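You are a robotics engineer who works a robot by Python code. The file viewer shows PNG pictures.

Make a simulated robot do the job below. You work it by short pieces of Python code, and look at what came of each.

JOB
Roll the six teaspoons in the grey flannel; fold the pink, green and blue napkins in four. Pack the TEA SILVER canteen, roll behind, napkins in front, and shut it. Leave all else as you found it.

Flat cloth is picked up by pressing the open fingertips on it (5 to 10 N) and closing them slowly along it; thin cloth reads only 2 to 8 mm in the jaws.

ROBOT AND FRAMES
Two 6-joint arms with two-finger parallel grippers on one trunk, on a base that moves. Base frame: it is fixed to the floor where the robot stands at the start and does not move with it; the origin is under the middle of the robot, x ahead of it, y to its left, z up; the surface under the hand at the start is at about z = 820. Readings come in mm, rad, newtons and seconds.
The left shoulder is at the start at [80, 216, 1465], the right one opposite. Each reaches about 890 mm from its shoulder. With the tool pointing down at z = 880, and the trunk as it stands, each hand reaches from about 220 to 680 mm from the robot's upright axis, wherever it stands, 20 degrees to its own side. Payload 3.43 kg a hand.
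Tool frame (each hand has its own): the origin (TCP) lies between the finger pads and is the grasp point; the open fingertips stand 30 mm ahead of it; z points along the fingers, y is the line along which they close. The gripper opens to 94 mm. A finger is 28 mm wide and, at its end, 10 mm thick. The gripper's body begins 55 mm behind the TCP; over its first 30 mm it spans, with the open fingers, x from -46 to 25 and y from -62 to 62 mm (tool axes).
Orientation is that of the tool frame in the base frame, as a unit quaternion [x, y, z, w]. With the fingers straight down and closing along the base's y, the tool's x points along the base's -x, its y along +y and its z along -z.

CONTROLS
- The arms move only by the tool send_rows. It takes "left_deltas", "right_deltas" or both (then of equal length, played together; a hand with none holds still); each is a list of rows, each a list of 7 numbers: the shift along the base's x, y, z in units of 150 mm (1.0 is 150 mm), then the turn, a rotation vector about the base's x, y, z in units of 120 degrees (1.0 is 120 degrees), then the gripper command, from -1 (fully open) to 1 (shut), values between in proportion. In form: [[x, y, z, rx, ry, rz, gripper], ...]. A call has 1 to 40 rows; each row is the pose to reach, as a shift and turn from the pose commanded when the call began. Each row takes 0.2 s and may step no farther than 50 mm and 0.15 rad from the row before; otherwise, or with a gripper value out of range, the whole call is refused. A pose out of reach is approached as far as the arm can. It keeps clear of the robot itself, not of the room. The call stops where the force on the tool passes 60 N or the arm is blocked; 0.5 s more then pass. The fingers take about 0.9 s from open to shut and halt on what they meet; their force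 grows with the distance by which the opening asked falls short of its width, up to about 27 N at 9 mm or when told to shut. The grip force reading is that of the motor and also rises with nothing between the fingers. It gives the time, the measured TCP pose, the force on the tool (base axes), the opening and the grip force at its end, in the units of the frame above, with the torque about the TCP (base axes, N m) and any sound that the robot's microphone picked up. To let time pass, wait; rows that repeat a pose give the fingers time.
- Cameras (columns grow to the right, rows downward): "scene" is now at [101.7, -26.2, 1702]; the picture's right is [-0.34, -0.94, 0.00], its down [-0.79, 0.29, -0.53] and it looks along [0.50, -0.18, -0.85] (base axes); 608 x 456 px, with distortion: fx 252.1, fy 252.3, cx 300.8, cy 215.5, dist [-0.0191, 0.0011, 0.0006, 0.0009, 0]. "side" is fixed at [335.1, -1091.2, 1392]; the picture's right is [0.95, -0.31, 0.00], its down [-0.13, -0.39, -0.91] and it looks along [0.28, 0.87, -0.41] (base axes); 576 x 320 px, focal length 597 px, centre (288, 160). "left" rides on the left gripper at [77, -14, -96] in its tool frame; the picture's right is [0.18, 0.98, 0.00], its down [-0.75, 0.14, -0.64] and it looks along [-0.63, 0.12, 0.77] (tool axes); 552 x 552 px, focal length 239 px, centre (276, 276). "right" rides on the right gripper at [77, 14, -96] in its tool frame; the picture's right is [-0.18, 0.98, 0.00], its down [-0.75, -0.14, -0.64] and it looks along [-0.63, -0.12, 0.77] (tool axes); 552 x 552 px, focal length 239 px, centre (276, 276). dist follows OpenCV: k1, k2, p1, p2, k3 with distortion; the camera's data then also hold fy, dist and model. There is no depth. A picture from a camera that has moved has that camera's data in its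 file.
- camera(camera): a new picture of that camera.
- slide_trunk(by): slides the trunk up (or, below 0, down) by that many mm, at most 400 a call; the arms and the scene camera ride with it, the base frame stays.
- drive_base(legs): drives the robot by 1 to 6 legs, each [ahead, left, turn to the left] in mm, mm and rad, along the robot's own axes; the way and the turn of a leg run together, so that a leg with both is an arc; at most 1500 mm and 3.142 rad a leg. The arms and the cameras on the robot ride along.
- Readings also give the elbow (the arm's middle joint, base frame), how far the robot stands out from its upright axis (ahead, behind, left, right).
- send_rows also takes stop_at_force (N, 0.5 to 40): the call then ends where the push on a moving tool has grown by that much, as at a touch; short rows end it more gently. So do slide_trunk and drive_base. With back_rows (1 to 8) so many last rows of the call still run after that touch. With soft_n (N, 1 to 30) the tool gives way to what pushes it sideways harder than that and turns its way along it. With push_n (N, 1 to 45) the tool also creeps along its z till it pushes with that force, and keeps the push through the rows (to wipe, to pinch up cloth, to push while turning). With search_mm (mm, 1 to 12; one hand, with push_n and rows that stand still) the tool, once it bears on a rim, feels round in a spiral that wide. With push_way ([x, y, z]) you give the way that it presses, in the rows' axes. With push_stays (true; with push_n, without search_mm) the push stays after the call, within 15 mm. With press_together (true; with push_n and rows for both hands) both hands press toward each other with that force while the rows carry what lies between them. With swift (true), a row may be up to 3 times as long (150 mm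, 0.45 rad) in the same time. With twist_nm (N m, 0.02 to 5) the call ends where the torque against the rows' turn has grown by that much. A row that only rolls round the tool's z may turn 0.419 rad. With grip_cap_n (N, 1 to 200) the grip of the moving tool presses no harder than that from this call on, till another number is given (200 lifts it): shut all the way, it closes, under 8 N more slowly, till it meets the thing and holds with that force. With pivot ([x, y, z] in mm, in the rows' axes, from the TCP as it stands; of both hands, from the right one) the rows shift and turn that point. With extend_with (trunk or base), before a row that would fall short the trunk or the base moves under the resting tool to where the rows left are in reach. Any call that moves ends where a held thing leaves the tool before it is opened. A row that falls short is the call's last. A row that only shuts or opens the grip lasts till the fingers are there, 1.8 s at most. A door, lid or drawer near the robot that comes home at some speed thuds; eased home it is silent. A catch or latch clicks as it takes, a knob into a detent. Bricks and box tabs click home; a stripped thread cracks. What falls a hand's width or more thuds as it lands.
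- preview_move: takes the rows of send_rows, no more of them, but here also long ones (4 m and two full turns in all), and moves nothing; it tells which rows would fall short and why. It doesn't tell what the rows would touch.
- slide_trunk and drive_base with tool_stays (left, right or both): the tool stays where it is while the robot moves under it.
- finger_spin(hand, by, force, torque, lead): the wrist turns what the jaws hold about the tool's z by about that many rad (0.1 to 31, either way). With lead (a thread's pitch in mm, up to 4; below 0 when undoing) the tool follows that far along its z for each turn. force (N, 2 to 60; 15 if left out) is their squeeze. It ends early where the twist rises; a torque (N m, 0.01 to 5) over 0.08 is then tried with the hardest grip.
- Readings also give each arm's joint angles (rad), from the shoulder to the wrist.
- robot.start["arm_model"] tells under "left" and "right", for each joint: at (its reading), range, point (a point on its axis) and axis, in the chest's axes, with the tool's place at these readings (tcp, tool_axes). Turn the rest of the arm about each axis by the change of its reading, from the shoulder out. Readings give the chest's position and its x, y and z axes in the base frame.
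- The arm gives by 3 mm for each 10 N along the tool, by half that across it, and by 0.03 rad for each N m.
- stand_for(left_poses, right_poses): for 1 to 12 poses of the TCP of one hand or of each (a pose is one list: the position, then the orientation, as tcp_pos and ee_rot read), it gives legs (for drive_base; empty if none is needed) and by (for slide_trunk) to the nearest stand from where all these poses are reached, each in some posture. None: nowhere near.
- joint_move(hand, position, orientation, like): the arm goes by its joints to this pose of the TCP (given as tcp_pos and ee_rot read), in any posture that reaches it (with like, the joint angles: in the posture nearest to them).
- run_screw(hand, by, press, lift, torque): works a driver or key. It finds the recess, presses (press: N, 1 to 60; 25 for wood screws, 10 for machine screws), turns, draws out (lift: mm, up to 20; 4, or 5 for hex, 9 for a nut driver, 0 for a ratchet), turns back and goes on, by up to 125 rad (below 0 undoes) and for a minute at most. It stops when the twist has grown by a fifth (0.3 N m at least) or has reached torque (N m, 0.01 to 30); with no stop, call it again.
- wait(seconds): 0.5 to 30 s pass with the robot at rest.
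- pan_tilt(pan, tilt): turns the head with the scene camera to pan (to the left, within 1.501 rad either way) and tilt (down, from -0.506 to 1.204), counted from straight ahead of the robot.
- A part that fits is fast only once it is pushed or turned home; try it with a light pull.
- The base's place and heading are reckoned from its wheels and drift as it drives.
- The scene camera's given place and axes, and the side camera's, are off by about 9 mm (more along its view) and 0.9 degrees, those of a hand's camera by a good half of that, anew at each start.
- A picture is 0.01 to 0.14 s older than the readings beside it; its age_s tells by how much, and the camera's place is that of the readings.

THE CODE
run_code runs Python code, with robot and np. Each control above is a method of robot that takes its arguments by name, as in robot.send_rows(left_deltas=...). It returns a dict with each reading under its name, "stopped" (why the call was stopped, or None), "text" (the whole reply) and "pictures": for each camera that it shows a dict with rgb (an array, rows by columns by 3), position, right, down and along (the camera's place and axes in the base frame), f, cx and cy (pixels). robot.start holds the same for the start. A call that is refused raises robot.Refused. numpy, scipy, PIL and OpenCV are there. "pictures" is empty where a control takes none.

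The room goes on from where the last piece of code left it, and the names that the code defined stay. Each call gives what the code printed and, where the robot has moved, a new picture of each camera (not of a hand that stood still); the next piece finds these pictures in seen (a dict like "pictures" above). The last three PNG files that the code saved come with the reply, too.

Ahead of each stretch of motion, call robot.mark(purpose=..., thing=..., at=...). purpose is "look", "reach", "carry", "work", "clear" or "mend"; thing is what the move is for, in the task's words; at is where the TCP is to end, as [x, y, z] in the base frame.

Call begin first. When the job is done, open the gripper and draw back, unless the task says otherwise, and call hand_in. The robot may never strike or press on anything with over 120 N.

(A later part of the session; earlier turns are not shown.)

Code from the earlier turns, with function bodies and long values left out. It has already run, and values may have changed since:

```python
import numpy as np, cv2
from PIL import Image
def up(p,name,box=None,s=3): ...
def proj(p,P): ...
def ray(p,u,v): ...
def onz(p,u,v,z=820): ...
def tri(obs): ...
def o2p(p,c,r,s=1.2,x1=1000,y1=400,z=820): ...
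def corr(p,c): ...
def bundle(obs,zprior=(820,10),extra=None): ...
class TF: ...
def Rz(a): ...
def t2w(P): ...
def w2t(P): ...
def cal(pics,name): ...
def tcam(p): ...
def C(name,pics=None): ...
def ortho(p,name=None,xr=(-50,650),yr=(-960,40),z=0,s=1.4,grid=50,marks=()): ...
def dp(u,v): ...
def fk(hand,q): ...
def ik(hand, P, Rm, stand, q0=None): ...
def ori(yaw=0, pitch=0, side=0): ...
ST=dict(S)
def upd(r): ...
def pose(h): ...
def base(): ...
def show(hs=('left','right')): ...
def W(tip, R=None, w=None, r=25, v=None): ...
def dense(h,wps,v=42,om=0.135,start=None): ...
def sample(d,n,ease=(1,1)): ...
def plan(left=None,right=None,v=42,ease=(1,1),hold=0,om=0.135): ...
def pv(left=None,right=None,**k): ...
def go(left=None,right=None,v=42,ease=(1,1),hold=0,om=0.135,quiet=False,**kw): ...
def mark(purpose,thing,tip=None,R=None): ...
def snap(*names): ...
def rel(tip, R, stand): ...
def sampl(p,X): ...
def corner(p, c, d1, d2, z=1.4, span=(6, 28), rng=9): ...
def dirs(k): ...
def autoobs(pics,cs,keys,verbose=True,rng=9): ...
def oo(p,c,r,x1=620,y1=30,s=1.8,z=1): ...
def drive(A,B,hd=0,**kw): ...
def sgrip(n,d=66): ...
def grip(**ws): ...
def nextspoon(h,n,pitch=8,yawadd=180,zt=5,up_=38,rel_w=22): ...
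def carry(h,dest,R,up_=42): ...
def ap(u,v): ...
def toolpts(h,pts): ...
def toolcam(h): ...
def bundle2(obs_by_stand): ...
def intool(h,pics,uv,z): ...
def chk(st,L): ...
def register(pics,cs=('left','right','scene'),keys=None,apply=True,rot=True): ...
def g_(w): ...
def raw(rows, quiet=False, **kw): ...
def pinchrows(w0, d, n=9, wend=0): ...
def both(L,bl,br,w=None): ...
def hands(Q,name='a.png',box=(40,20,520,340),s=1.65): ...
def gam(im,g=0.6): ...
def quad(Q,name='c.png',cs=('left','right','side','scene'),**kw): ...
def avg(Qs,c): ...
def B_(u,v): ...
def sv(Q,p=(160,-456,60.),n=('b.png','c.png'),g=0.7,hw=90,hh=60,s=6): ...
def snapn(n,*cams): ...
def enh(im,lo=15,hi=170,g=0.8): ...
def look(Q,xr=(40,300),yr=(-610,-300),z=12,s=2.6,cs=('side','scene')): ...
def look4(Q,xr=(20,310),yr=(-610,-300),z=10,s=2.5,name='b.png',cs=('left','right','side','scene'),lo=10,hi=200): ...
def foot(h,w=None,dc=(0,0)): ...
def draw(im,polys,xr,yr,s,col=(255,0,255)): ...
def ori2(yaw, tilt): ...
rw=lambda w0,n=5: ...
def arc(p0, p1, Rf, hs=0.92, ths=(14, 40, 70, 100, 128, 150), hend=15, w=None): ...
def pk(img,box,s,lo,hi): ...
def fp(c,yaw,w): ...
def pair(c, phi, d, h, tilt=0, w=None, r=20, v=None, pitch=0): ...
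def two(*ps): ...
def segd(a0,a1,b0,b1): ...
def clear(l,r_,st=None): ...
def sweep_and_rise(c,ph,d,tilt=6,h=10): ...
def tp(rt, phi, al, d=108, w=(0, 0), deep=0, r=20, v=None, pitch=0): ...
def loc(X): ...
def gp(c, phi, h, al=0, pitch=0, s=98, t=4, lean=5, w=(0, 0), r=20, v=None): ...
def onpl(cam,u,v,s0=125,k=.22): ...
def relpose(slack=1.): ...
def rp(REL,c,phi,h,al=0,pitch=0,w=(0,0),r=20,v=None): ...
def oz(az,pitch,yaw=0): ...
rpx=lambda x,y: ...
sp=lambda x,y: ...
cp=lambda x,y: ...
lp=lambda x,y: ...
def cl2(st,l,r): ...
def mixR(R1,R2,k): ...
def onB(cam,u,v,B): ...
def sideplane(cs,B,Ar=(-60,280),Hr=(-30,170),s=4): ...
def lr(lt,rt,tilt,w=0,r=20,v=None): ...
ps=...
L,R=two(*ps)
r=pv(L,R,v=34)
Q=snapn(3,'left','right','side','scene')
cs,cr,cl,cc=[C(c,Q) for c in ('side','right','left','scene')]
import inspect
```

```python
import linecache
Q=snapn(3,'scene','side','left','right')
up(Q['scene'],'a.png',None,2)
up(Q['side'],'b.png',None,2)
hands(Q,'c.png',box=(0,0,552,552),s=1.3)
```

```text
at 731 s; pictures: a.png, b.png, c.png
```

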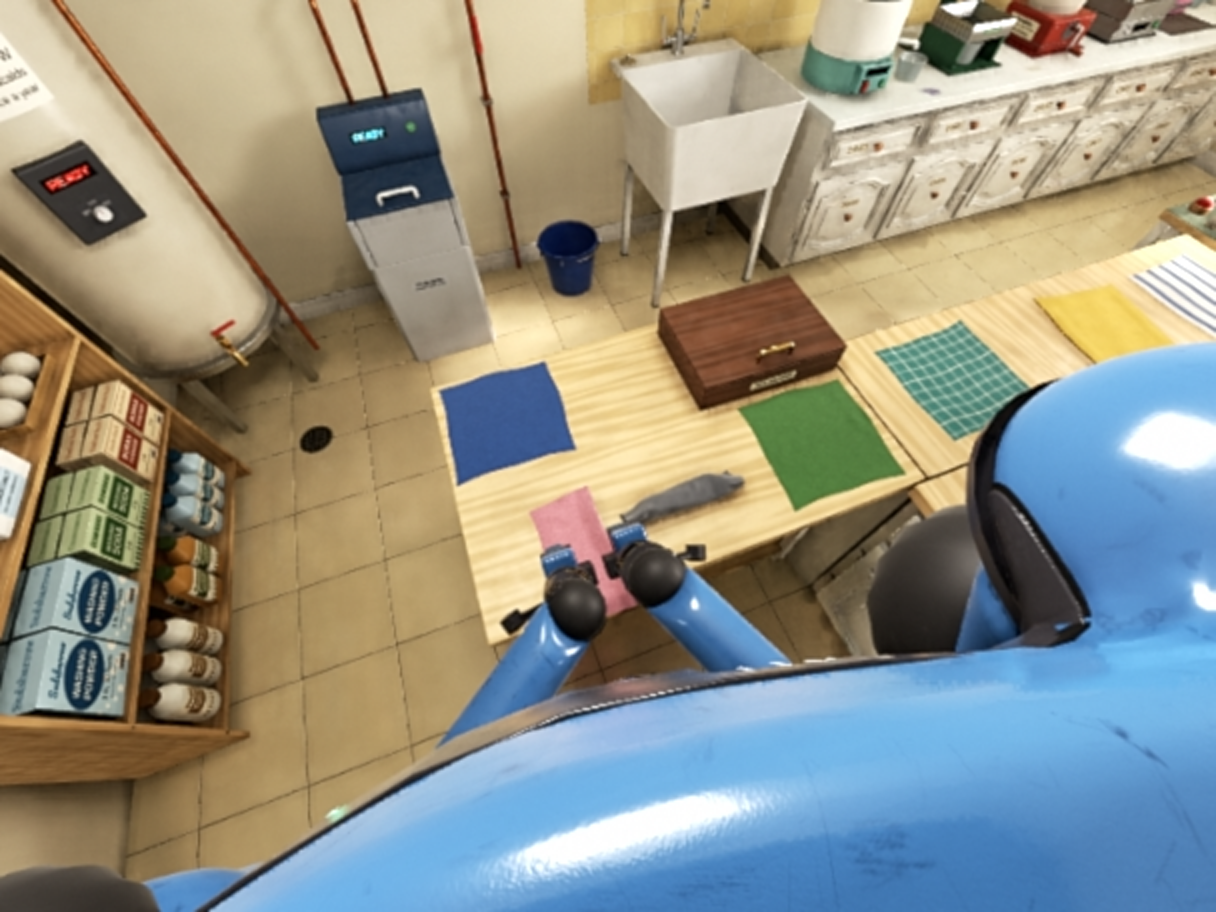

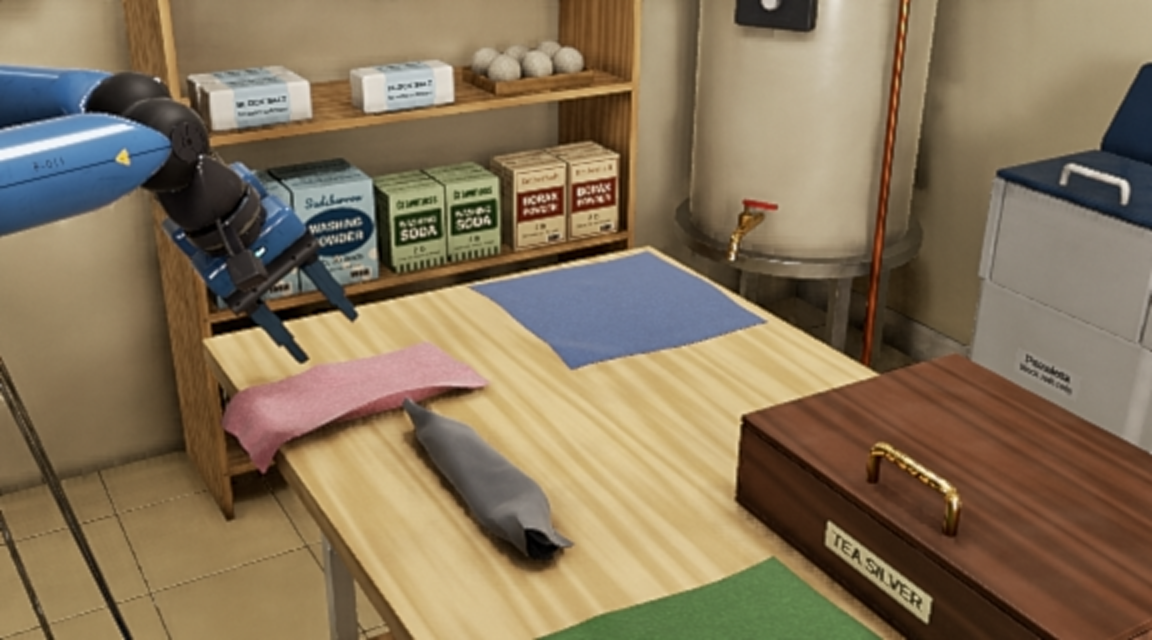

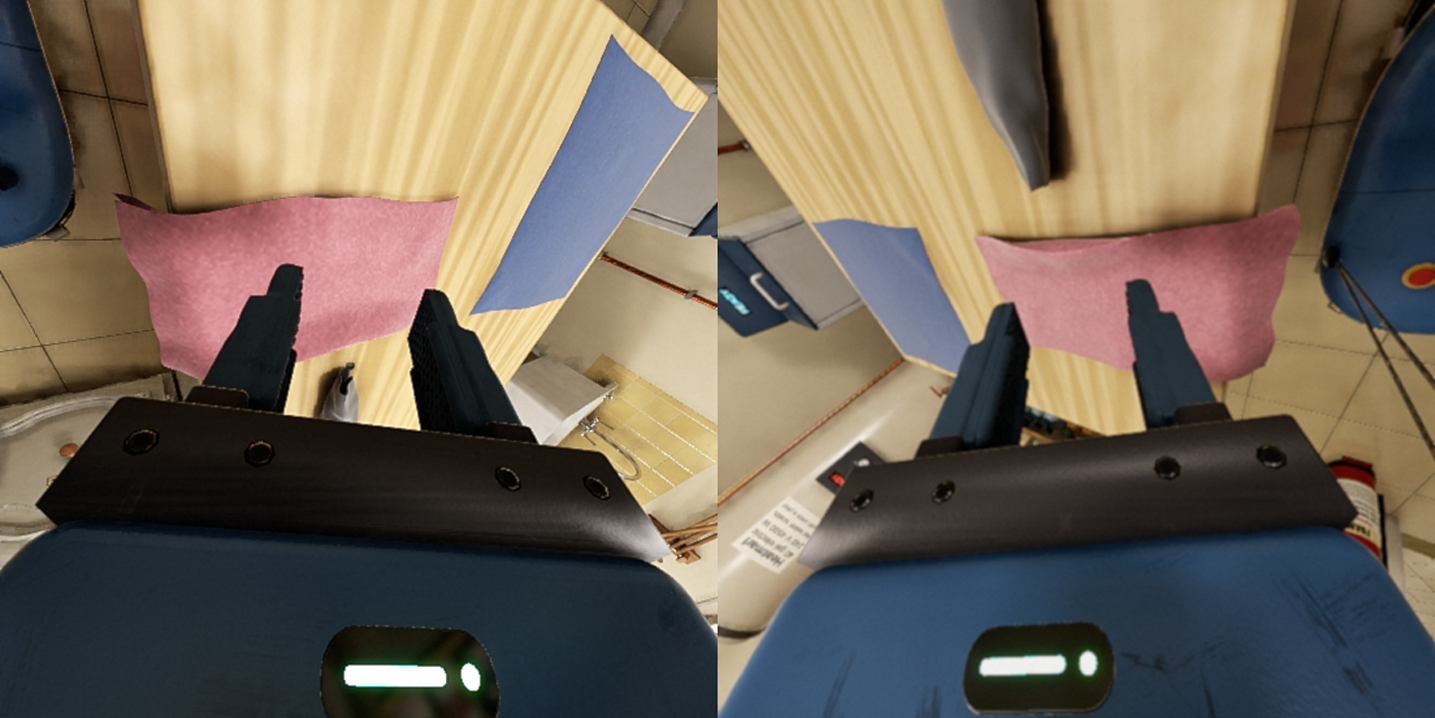

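```python
def PP(A,h,pitch,w=None,r=20,v=None,Bl=-160,Br=-264,dA=0,dh=0):
    return W((A+dA/2,Bl,h+dh/2),ori(-90,pitch),w,r=r,v=v),W((A-dA/2,Br,h-dh/2),ori(90,pitch),w,r=r,v=v)
poses=[(-40,-8,92),(0,-12,95),(-7,1,95),(-20,240,55),(-25,150,60),(130,140,40),(103,108,50),(-3,20,78),(-38,20,78)]
for st in [(-455,-170,0,-60),(-470,-170,0,-60),(-470,-210,0,-60),(-470,-170,0,0),(-480,-200,0,36)]:
    print(st)
    for p in poses: print('  ',p,cl2(st,*PP(*p)))
print(ST['stands out'])
```

```text
(-455, -170, 0, -60)
   (-40, -8, 92) 104 L0[ 0.92 -1.26  0.78] R0[ 1.09 -1.1   0.87]
   (0, -12, 95) 104 L0[ 0.69 -1.24  0.93] R0[ 0.91 -1.08  1.03]
   (-7, 1, 95) 104 L0[ 0.84 -1.22  0.85] R0[ 1.02 -1.06  0.96]
   (-20, 240, 55) 104 L0[ 2.34 -1.49 -0.88] R0[ 2.49 -1.34 -1.04]
   (-25, 150, 60) 104 L0[ 2.1  -1.2  -0.56] R0[ 2.23 -0.98 -0.72]
   (130, 140, 40) 104 L0[ 1.78 -1.35 -1.07] R0[ 1.9  -1.32 -1.26]
   (103, 108, 50) 104 L0[ 1.78 -1.09 -0.9 ] R0[ 1.9  -1.01 -1.12]
   (-3, 20, 78) 104 L0[ 1.38 -0.93  0.32] R0[ 1.5 -0.7  0.4]
   (-38, 20, 78) 104 L0[ 1.42 -1.05  0.33] R0[ 1.54 -0.83  0.4 ]
(-470, -170, 0, -60)
   (-40, -8, 92) 104 L0[ 0.9  -1.22  0.79] R0[ 1.07 -1.06  0.9 ]
   (0, -12, 95) 104 L0[ 0.65 -1.22  0.96] R0[ 0.88 -1.06  1.05]
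   (-7, 1, 95) 104 L0[ 0.81 -1.19  0.87] R0[ 1.   -1.03  0.99]
   (-20, 240, 55) 104 L0[ 2.32 -1.47 -0.91] R0[ 2.46 -1.34 -1.07]
   (-25, 150, 60) 104 L0[ 2.08 -1.17 -0.6 ] R0[ 2.2  -0.96 -0.77]
   (130, 140, 40) 104 L0[ 1.73 -1.33 -1.09] R0[ 1.85 -1.31 -1.27]
   (103, 108, 50) 104 L0[ 1.74 -1.07 -0.92] R0[ 1.86 -1.   -1.14]
   (-3, 20, 78) 104 L0[ 1.36 -0.89  0.32] R0[ 1.48 -0.65  0.39]
   (-38, 20, 78) 104 L0[ 1.4  -1.    0.32] R0[ 1.53 -0.77  0.4 ]
(-470, -210, 0, -60)
   (-40, -8, 92) 104 L0[ 1.   -1.15  0.82] R0[ 1.01 -1.14  0.83]
   (0, -12, 95) 104 L0[ 0.78 -1.14  0.98] R0[ 0.8  -1.14  0.98]
   (-7, 1, 95) 104 L0[ 0.91 -1.12  0.91] R0[ 0.92 -1.11  0.91]
   (-20, 240, 55) 104 L0[ 2.39 -1.41 -0.97] R0[ 2.4  -1.41 -0.98]
   (-25, 150, 60) 104 L0[ 2.15 -1.08 -0.66] R0[ 2.15 -1.07 -0.67]
   (130, 140, 40) 104 L0[ 1.8  -1.32 -1.17] R0[ 1.8  -1.32 -1.18]
   (103, 108, 50) 104 L0[ 1.81 -1.04 -1.01] R0[ 1.81 -1.03 -1.03]
   (-3, 20, 78) 104 L0[ 1.43 -0.79  0.34] R0[ 1.43 -0.78  0.34]
   (-38, 20, 78) 104 L0[ 1.47 -0.91  0.35] R0[ 1.48 -0.9   0.35]
(-470, -170, 0, 0)
   (-40, -8, 92) 104 L12[ 0.22 -1.34  1.17] R0[ 0.41 -1.29  1.22]
   (0, -12, 95) 104 L28[ 0.22 -1.26  1.18] R14[ 0.22  1.29 -1.82]
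   (-7, 1, 95) 104 L18[ 0.22 -1.31  1.18] R4[ 0.22  1.33 -1.82]
   (-20, 240, 55) 104 L0[ 2.18 -1.31 -0.77] R0[ 2.31 -1.14 -0.96]
   (-25, 150, 60) 104 L0[ 1.9  -1.04 -0.43] R0[ 2.02 -0.82 -0.61]
   (130, 140, 40) 104 L0[ 1.58 -1.16 -1.02] R0[ 1.7  -1.13 -1.23]
   (103, 108, 50) 104 L0[ 1.56 -0.91 -0.8 ] R0[ 1.68 -0.82 -1.06]
   (-3, 20, 78) 104 L0[ 1.02 -0.92  0.61] R0[ 1.17 -0.72  0.71]
   (-38, 20, 78) 104 L0[ 1.07 -1.01  0.58] R0[ 1.22 -0.82  0.67]
(-480, -200, 0, 36)
   (-40, -8, 92) 104 L31[ 0.22  1.25 -1.92] R28[ 0.22  1.26 -1.88]
   (0, -12, 95) 104 L48[ 0.22  1.17 -1.9 ] R44[ 0.22  1.18 -1.86]
   (-7, 1, 95) 104 L38[ 0.22 -1.22  1.24] R34[ 0.22  1.23 -1.86]
   (-20, 240, 55) 104 L0[ 2.12 -1.15 -0.77] R0[ 2.16 -1.1  -0.83]
   (-25, 150, 60) 104 L0[ 1.81 -0.89 -0.4 ] R0[ 1.84 -0.82 -0.45]
   (130, 140, 40) 104 L0[ 1.49 -1.03 -1.06] R0[ 1.52 -1.02 -1.12]
   (103, 108, 50) 104 L0[ 1.45 -0.77 -0.82] R0[ 1.49 -0.74 -0.89]
   (-3, 20, 78) 104 L0[ 0.78 -0.89  0.85] R0[ 0.84 -0.84  0.87]
   (-38, 20, 78) 104 L0[ 0.86 -0.97  0.8 ] R0[ 0.91 -0.92  0.82]
[400.0, 390.0, 360.0, 360.0]
at 731 s; pictures: none, as the robot has not moved
```

```python
mark('reach','pink napkin',(0,-212,-12),ori(-90,95))
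drive(-465,-165,0)
upd(robot.slide_trunk(by=-96));show()
Q=snapn(3,'scene','side','left','right')
hands(Q,'c.png',box=(0,0,552,400),s=1.4)
up(Q['side'],'b.png',(0,80,300,320),4)
```

```text
[]
left tcp [-106.5 -197.3  124.2] tip [ -90.7 -197.2   98.7] z [ 0.53  0.   -0.85] x [-0.01  1.   -0.  ] w 50.7 gf 0.0 F [-0.2 -0.6  1. ] q [-0.97 -0.15  0.    1.78 -0.47 -1.32 -0.55]
right tcp [-105.8 -305.2  124.8] tip [ -90.  -305.1   99.3] z [ 0.53  0.   -0.85] x [ 0.01 -1.    0.  ] w 48.4 gf 0.1 F [ 0.8 -0.4 -0.9] q [-0.41 -0.47  0.    2.03 -0.25 -1.05 -1.09]
base [-467.21  -163.158    0.009   36.3  ] t 732.8 stopped None
left tcp [-109.1 -198.1   29.4] tip [ -93.2 -197.9    3.9] z [ 0.53  0.   -0.85] x [-0.01  1.   -0.  ] w 50.7 gf 0.0 F [-0.6  0.   2.3] q [-0.97 -0.15  0.    1.78 -0.47 -1.32 -0.55]
right tcp [-108.5 -306.    30. ] tip [ -92.6 -306.     4.6] z [ 0.53  0.   -0.85] x [ 0.01 -1.    0.  ] w 48.4 gf 0.1 F [ 0.3 -0.6  0.4] q [-0.41 -0.47  0.    2.03 -0.25 -1.05 -1.09]
base [-467.664 -163.366    0.009  -59.7  ] t 734.5 stopped None
at 734 s; pictures: scene, right, left, side, c.png, b.png
```

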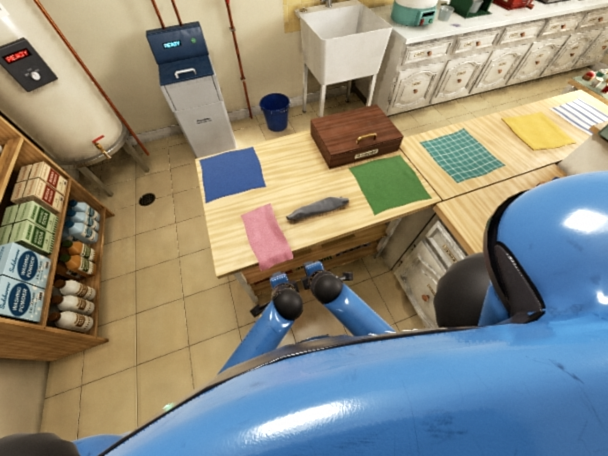

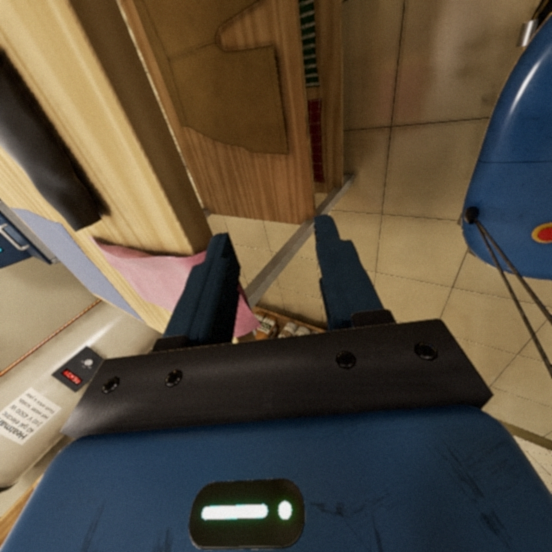

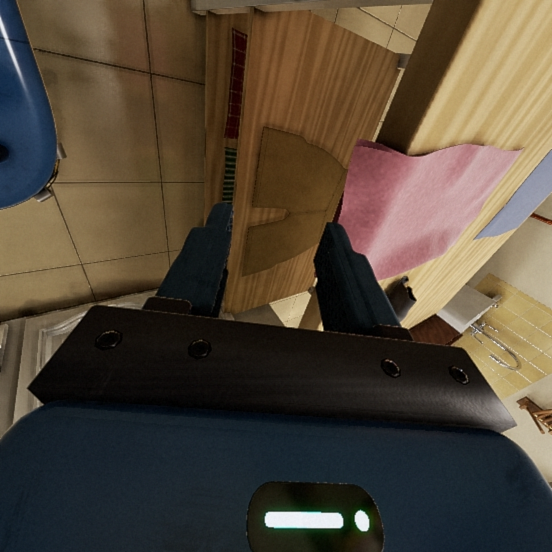

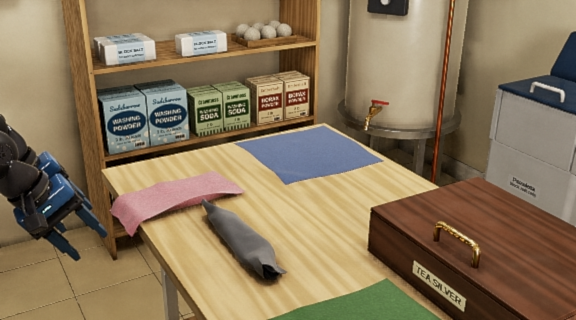

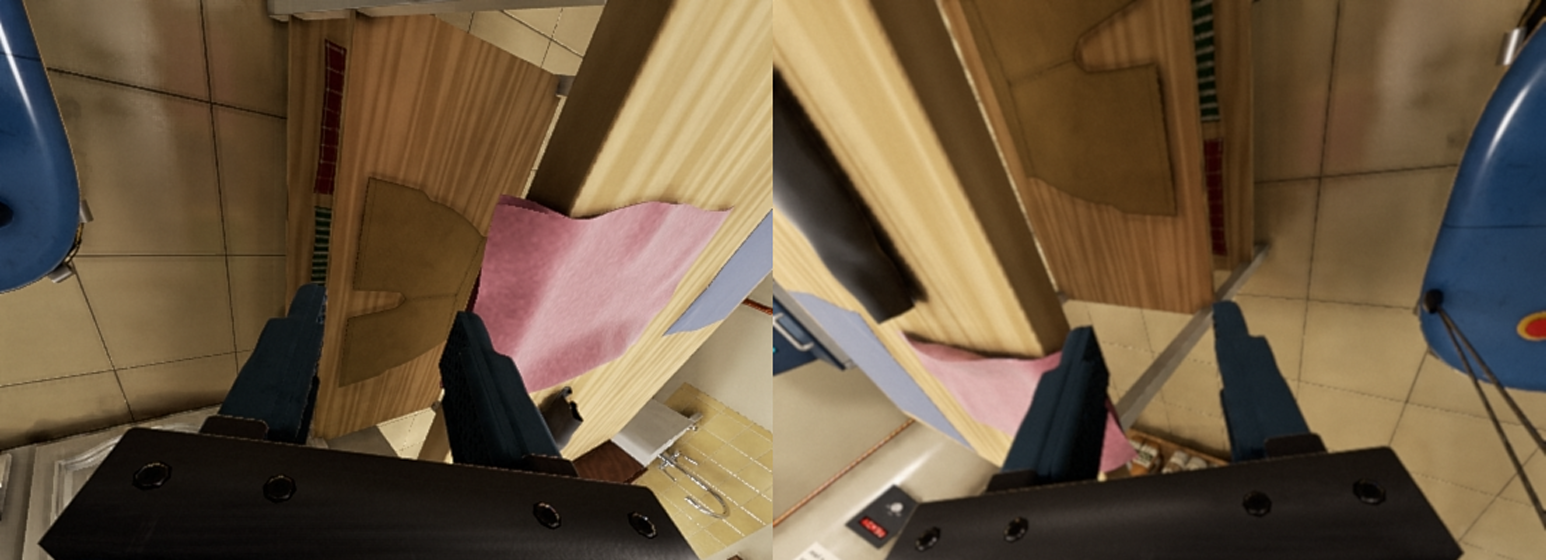

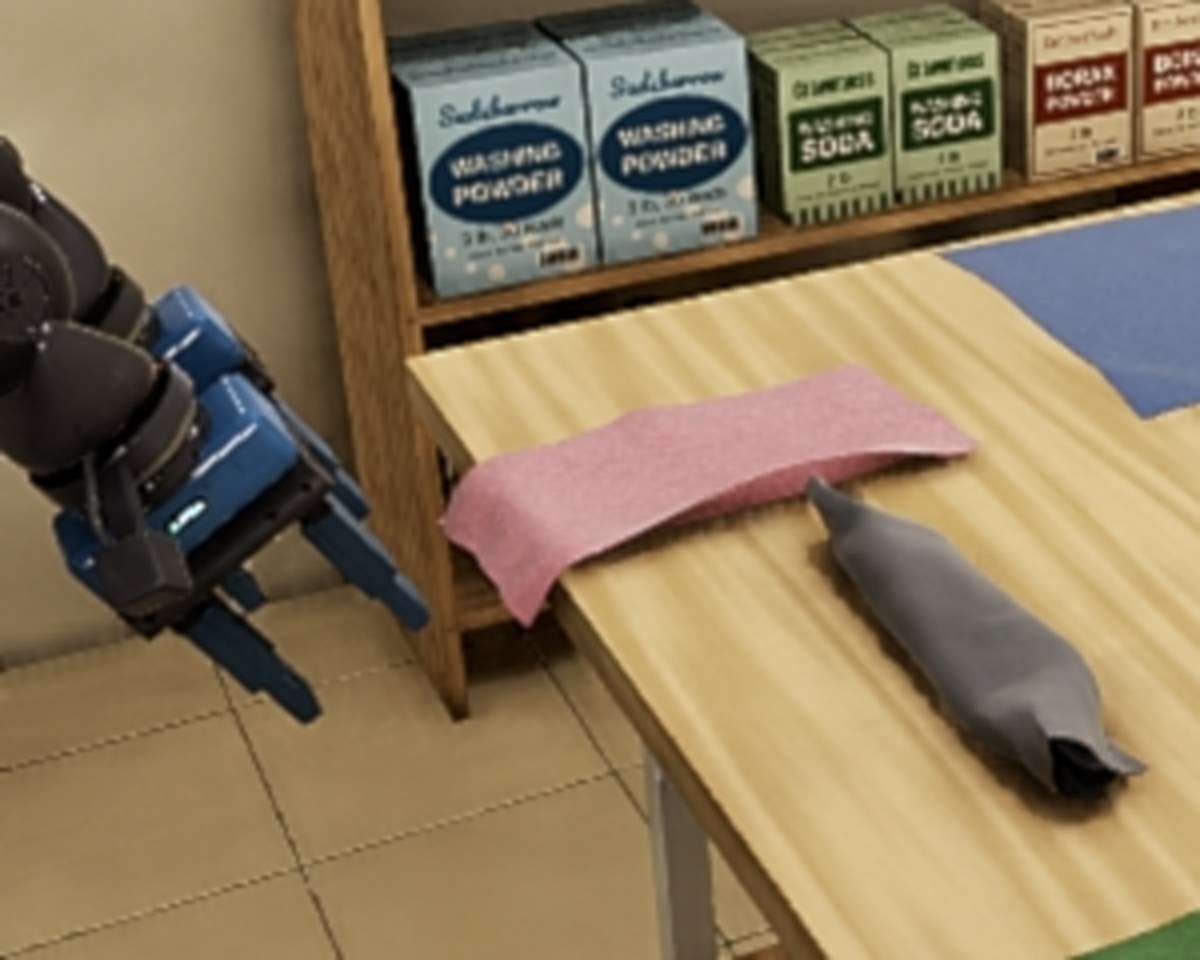

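```python
L,R=two(PP(-44,-12,94,w=62))
r=pv(L,R)
if 'every row' in r['text']:
    go(L,R)
    Q=snapn(3,'scene','side','left','right')
    hands(Q,'c.png',box=(60,60,500,380),s=1.8)
    up(Q['side'],'b.png',(0,120,300,320),4)
```

```text
10 rows: left hand would fall short: row 4, 5, 6, 7, 8, 9, 10 (row 4: the arm would meet the robot's body; short by 5.0 mm and 0.087 rad; no clear posture reaches the last pose from here; it does with the base 0.0 mm ahead and -100.0 to the left; it does with the tool turned by [-0.052, 0.262, 0.0] rad about the base axes; with extend_with the robot looks for a place from which the rows are in reach)
at 734 s; pictures: scene, side
```

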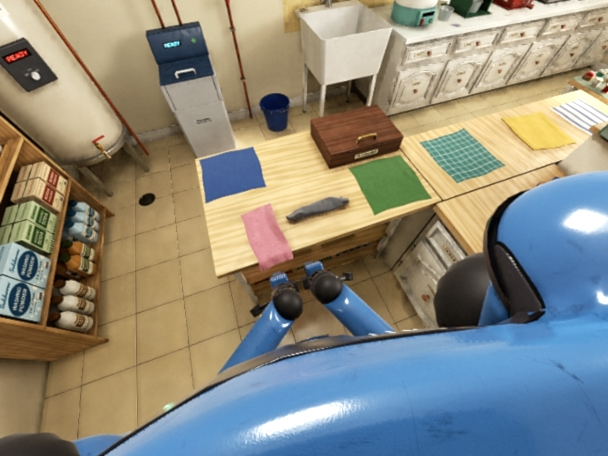

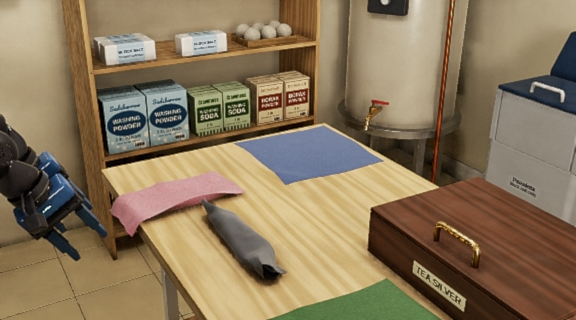

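```python
for path in [[PP(-52,-12,58,w=62,r=15),PP(-27,-12,78,w=62,r=15),PP(-1,-12,94,w=62,v=12)],
             [PP(-48,-12,58,w=62,r=15),PP(-25,-12,75,w=62,r=15),PP(-1,-12,90,w=62,v=12),PP(-7,1,92,w=0,v=12),PP(-10,60,80,w=0),PP(-20,240,55,w=0)]]:
    L,R=two(*path);pv(L,R)
```

```text
10 rows: every row is in reach
19 rows: every row is in reach
at 734 s; pictures: scene, side
```

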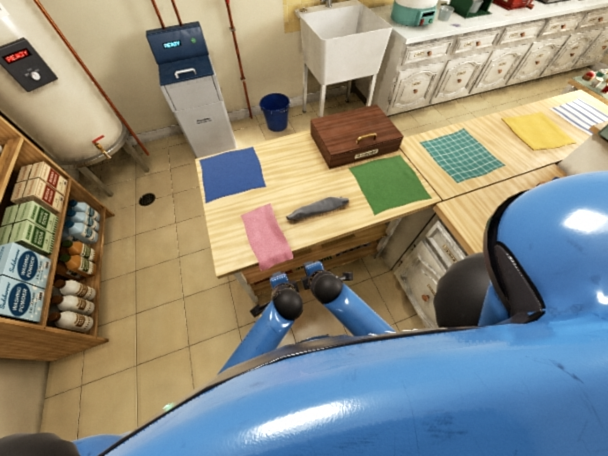

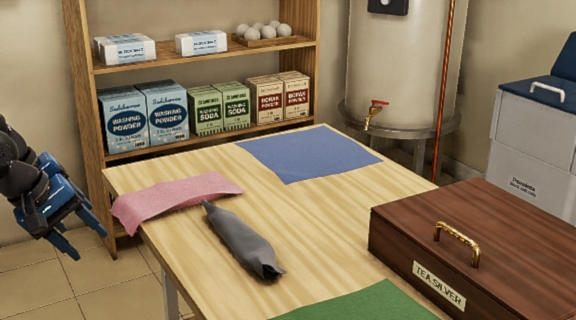

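```python
L,R=two(PP(-52,-12,58,w=62,r=15),PP(-25,-12,79,w=62,r=15))
r=pv(L,R)
if 'every row' in r['text']:
    go(L,R)
    Q=snapn(3,'scene','side','left','right')
    hands(Q,'c.png',box=(60,60,500,380),s=1.8)
    up(Q['side'],'b.png',(0,120,300,320),4)
```

```text
8 rows: every row is in reach
["left joints allow a turn about the tool's z of: [2.793, -2.443]", "right joints allow a turn about the tool's z of: [2.269, -2.793]"]
left tcp [ -54.4 -160.8   -6.5] tip [ -24.9 -160.9  -12.3] z [ 0.98 -0.   -0.19] x [ 0.  1. -0.] w 61.9 gf 0.1 F [-0.8  0.2  2.8] q [-1.01 -0.13  0.    1.19 -1.68 -0.98  0.49]
right tcp [ -54.1 -263.9   -6.2] tip [ -24.7 -263.9  -12.1] z [ 0.98  0.   -0.2 ] x [ 0. -1.  0.] w 61.4 gf 0.1 F [ 1.9 -0.7 -2.4] q [-0.73 -0.31  0.    1.34 -1.88 -0.76  0.58]
base [-467.664 -163.366    0.009  -59.7  ] t 736.5 stopped None
at 737 s; pictures: scene, right, left, side, c.png, b.png
```

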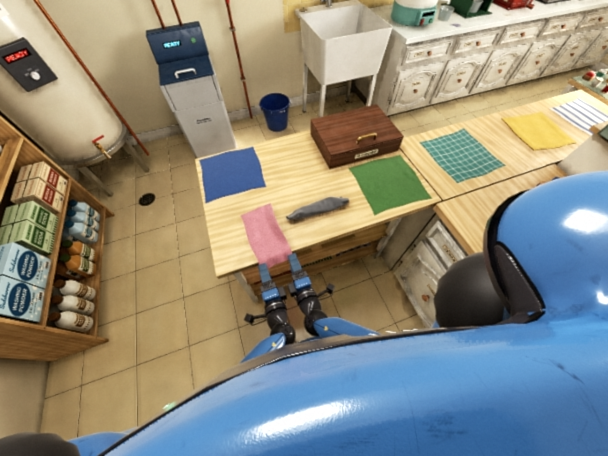

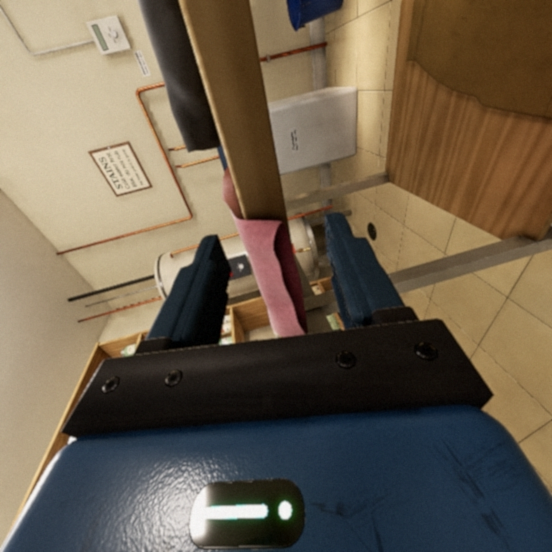

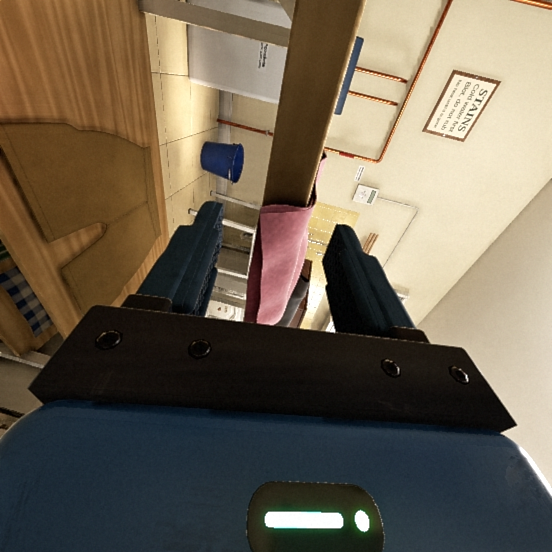

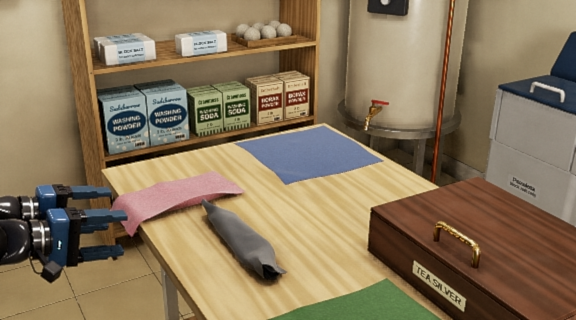

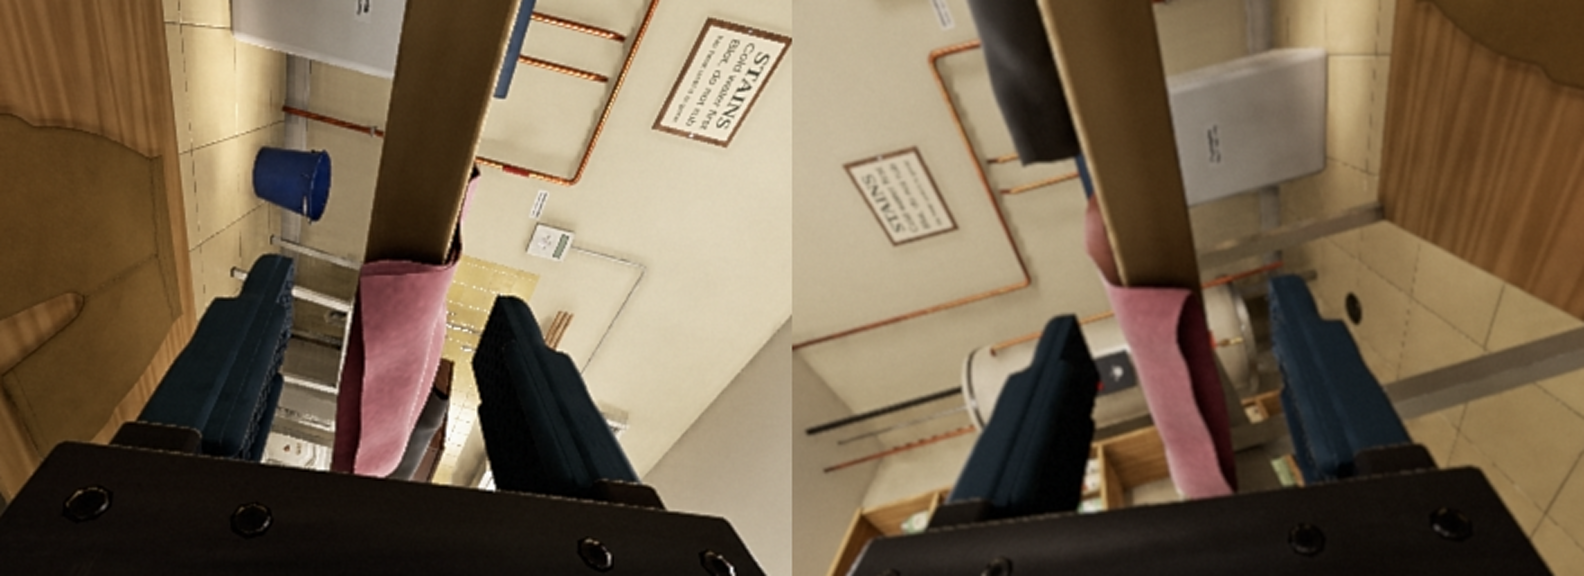

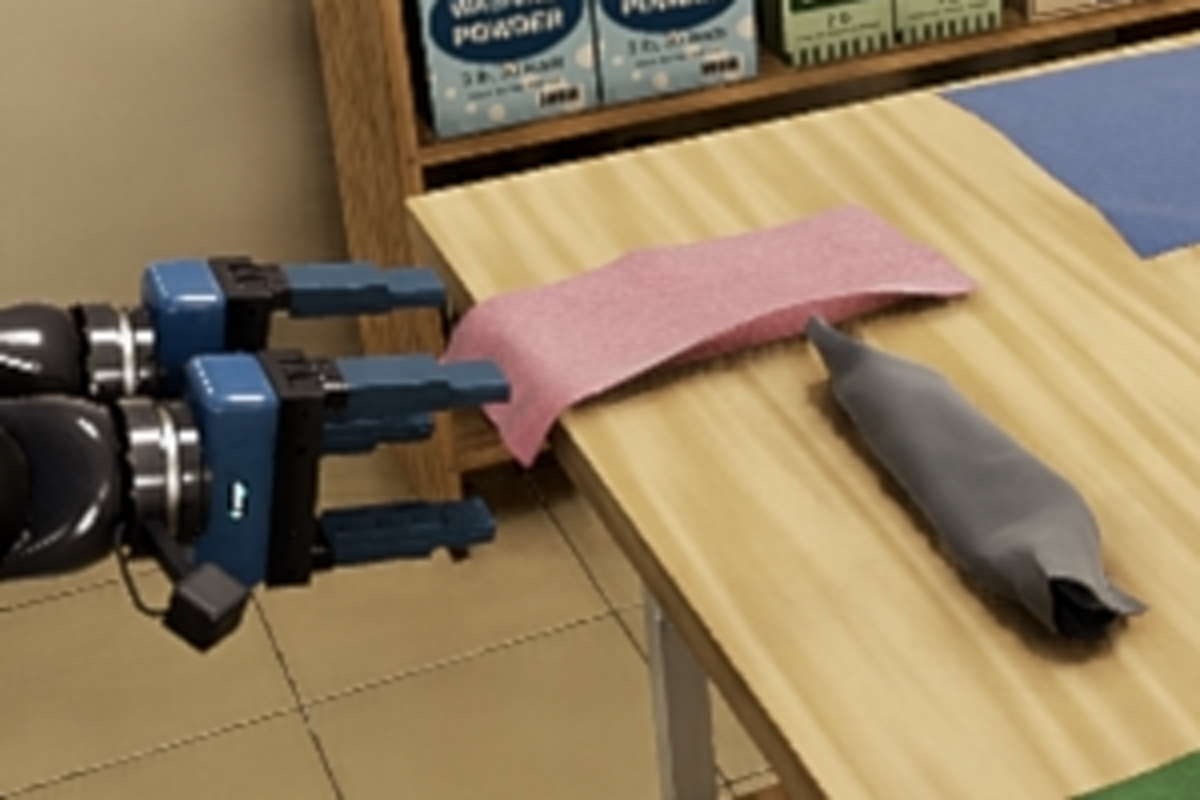

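```python
def overlay(cam,pts,box,s,col=(0,255,255)):
    im=cv2.resize(cam['rgb'][box[1]:box[3],box[0]:box[2]],None,fx=s,fy=s,interpolation=cv2.INTER_CUBIC)
    for p in pts:
        u,v=proj(cam,np.array(p,float));cv2.circle(im,(int((u-box[0])*s),int((v-box[1])*s)),2,col,-1)
    return im
def fingerpts(h):
    p,R=pose(h);w=ST[h+'_width'];out=[]
    for sy in(-1,1):
        for sx in(-1,1):
            for t in (0,10): out.append(p+R@np.array([sx*12,sy*(w/2+t),30]))
    return out
edge=[(4,B,h) for B in range(-400,1,20) for h in(0,-30)]
a=overlay(C('left',Q),edge+fingerpts('left'),(170,100,390,340),3.5);b=overlay(C('right',Q),edge+fingerpts('right'),(170,100,390,340),3.5)
Image.fromarray(np.hstack([a,b])).save('a.png')
Image.fromarray(overlay(C('side',Q),edge+fingerpts('left')+fingerpts('right'),(60,150,200,300),7)).save('b.png')
print(C('left',Q)['position'],C('right',Q)['position'])
```

```text
[-149.278  -89.146   -1.085] [-150.45  -343.538   -0.638]
at 737 s; pictures: a.png, b.png
```

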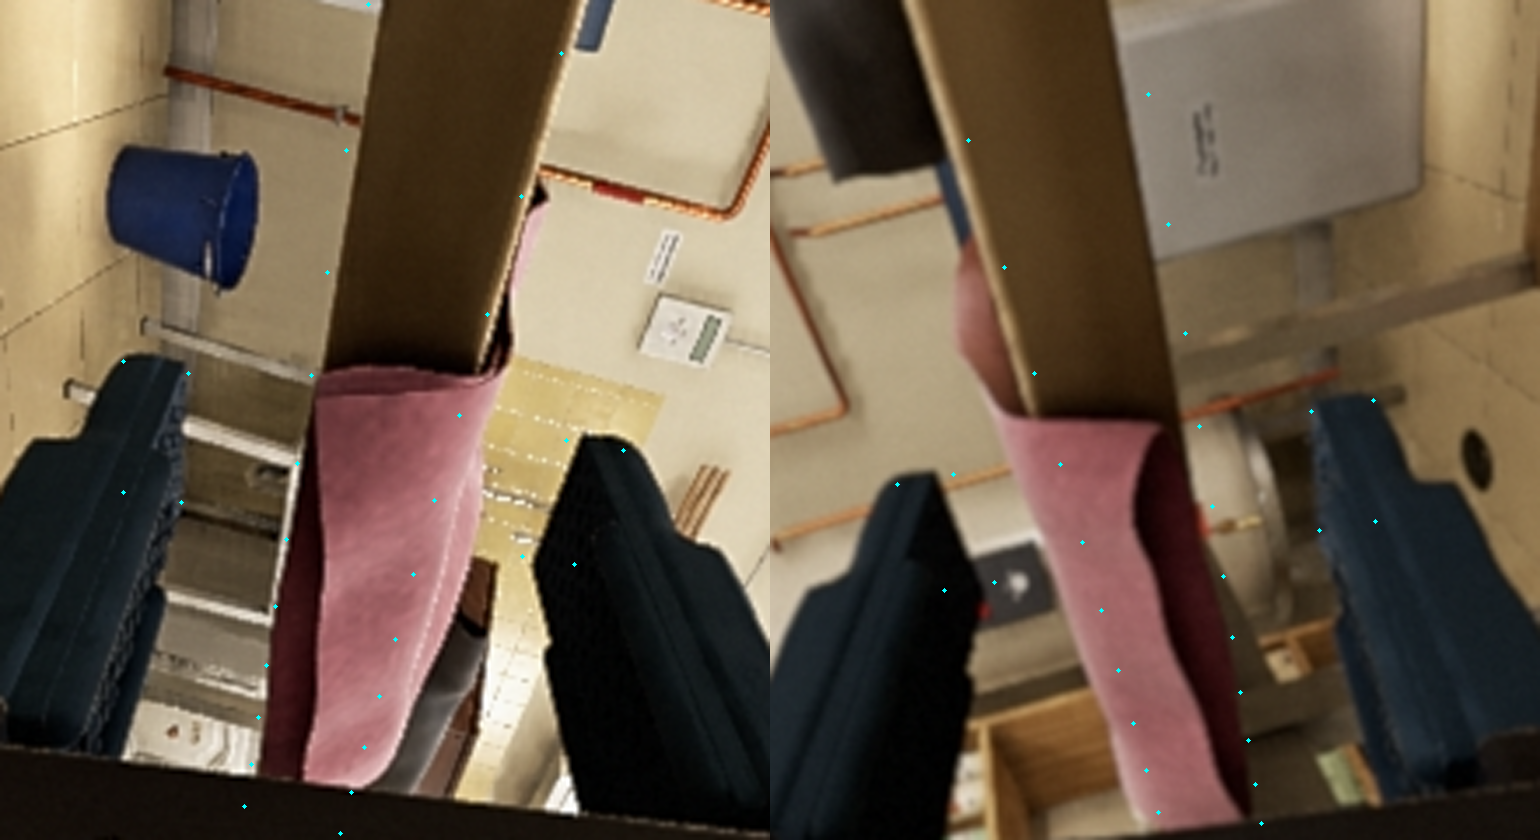

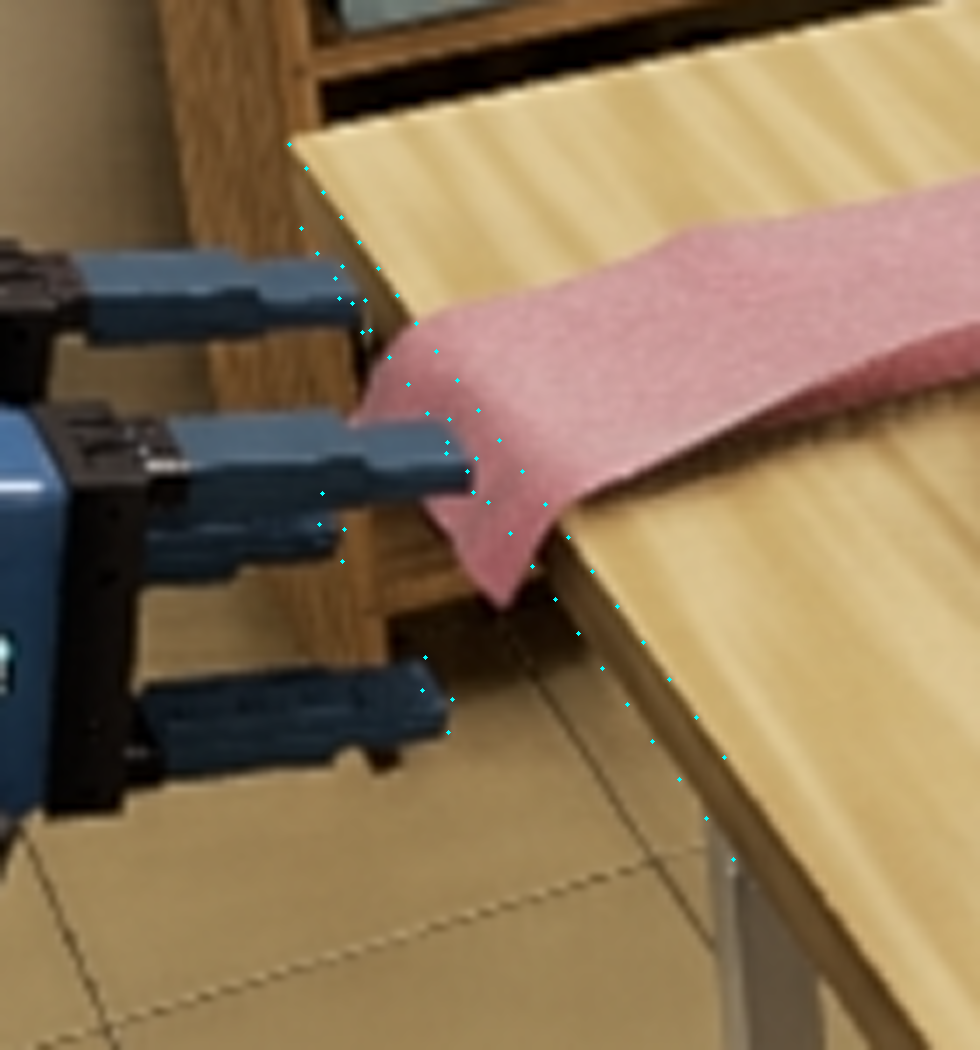

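```python
def PL(A,h,pitch,w,r=6,v=None,**k):
    # pair given by the lower finger's inner tip edge
    n=np.array([np.cos(np.radians(pitch)),np.sin(np.radians(pitch))])
    return PP(A+n[0]*w/2,h+n[1]*w/2,pitch,w=w,r=r,v=v,**k)
L,R=two(PL(-12,-39,90,60,r=8,v=16),PL(1.5,-35,95,58,r=3,v=10),PL(0,-25,96,50,r=4,v=6),PL(-3.5,-16,96,42,r=5,v=6),PL(-6.5,-5,95,30,v=6))
r=pv(L,R)
if 'every row' in r['text']:
    go(L,R)
    Q=snapn(3,'scene','side','left','right')
    a=pk(Q['left']['rgb'],(170,120,390,340),3.5,0,230);b=pk(Q['right']['rgb'],(170,120,390,340),3.5,0,230)
    Image.fromarray(np.hstack([a,b])).save('a.png')
    up(Q['side'],'b.png',(40,150,260,290),5)
```

```text
7 rows: every row is in reach
["left joints allow a turn about the tool's z of: [2.967, -2.094]", "right joints allow a turn about the tool's z of: [1.92, -2.793]"]
left tcp [ -37.3 -159.1    7.1] tip [  -7.4 -159.     9.9] z [1.   0.   0.09] x [-0.  1.  0.] w 29.6 gf 0.0 F [0.2 1.4 1.8] q [-0.96  0.    0.    0.86 -2.07 -1.19  0.84]
right tcp [ -37.5 -264.1    6.5] tip [  -7.7 -264.1    9.3] z [1.   0.   0.09] x [ 0.   -1.   -0.01] w 30.4 gf 0.1 F [ 4.7  0.3 -2.2] q [-0.68 -0.19  0.    1.05 -2.31 -1.02  0.98]
base [-467.664 -163.366    0.009  -59.8  ] t 738.2 stopped None
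at 738 s; pictures: scene, right, left, side, a.png, b.png
```

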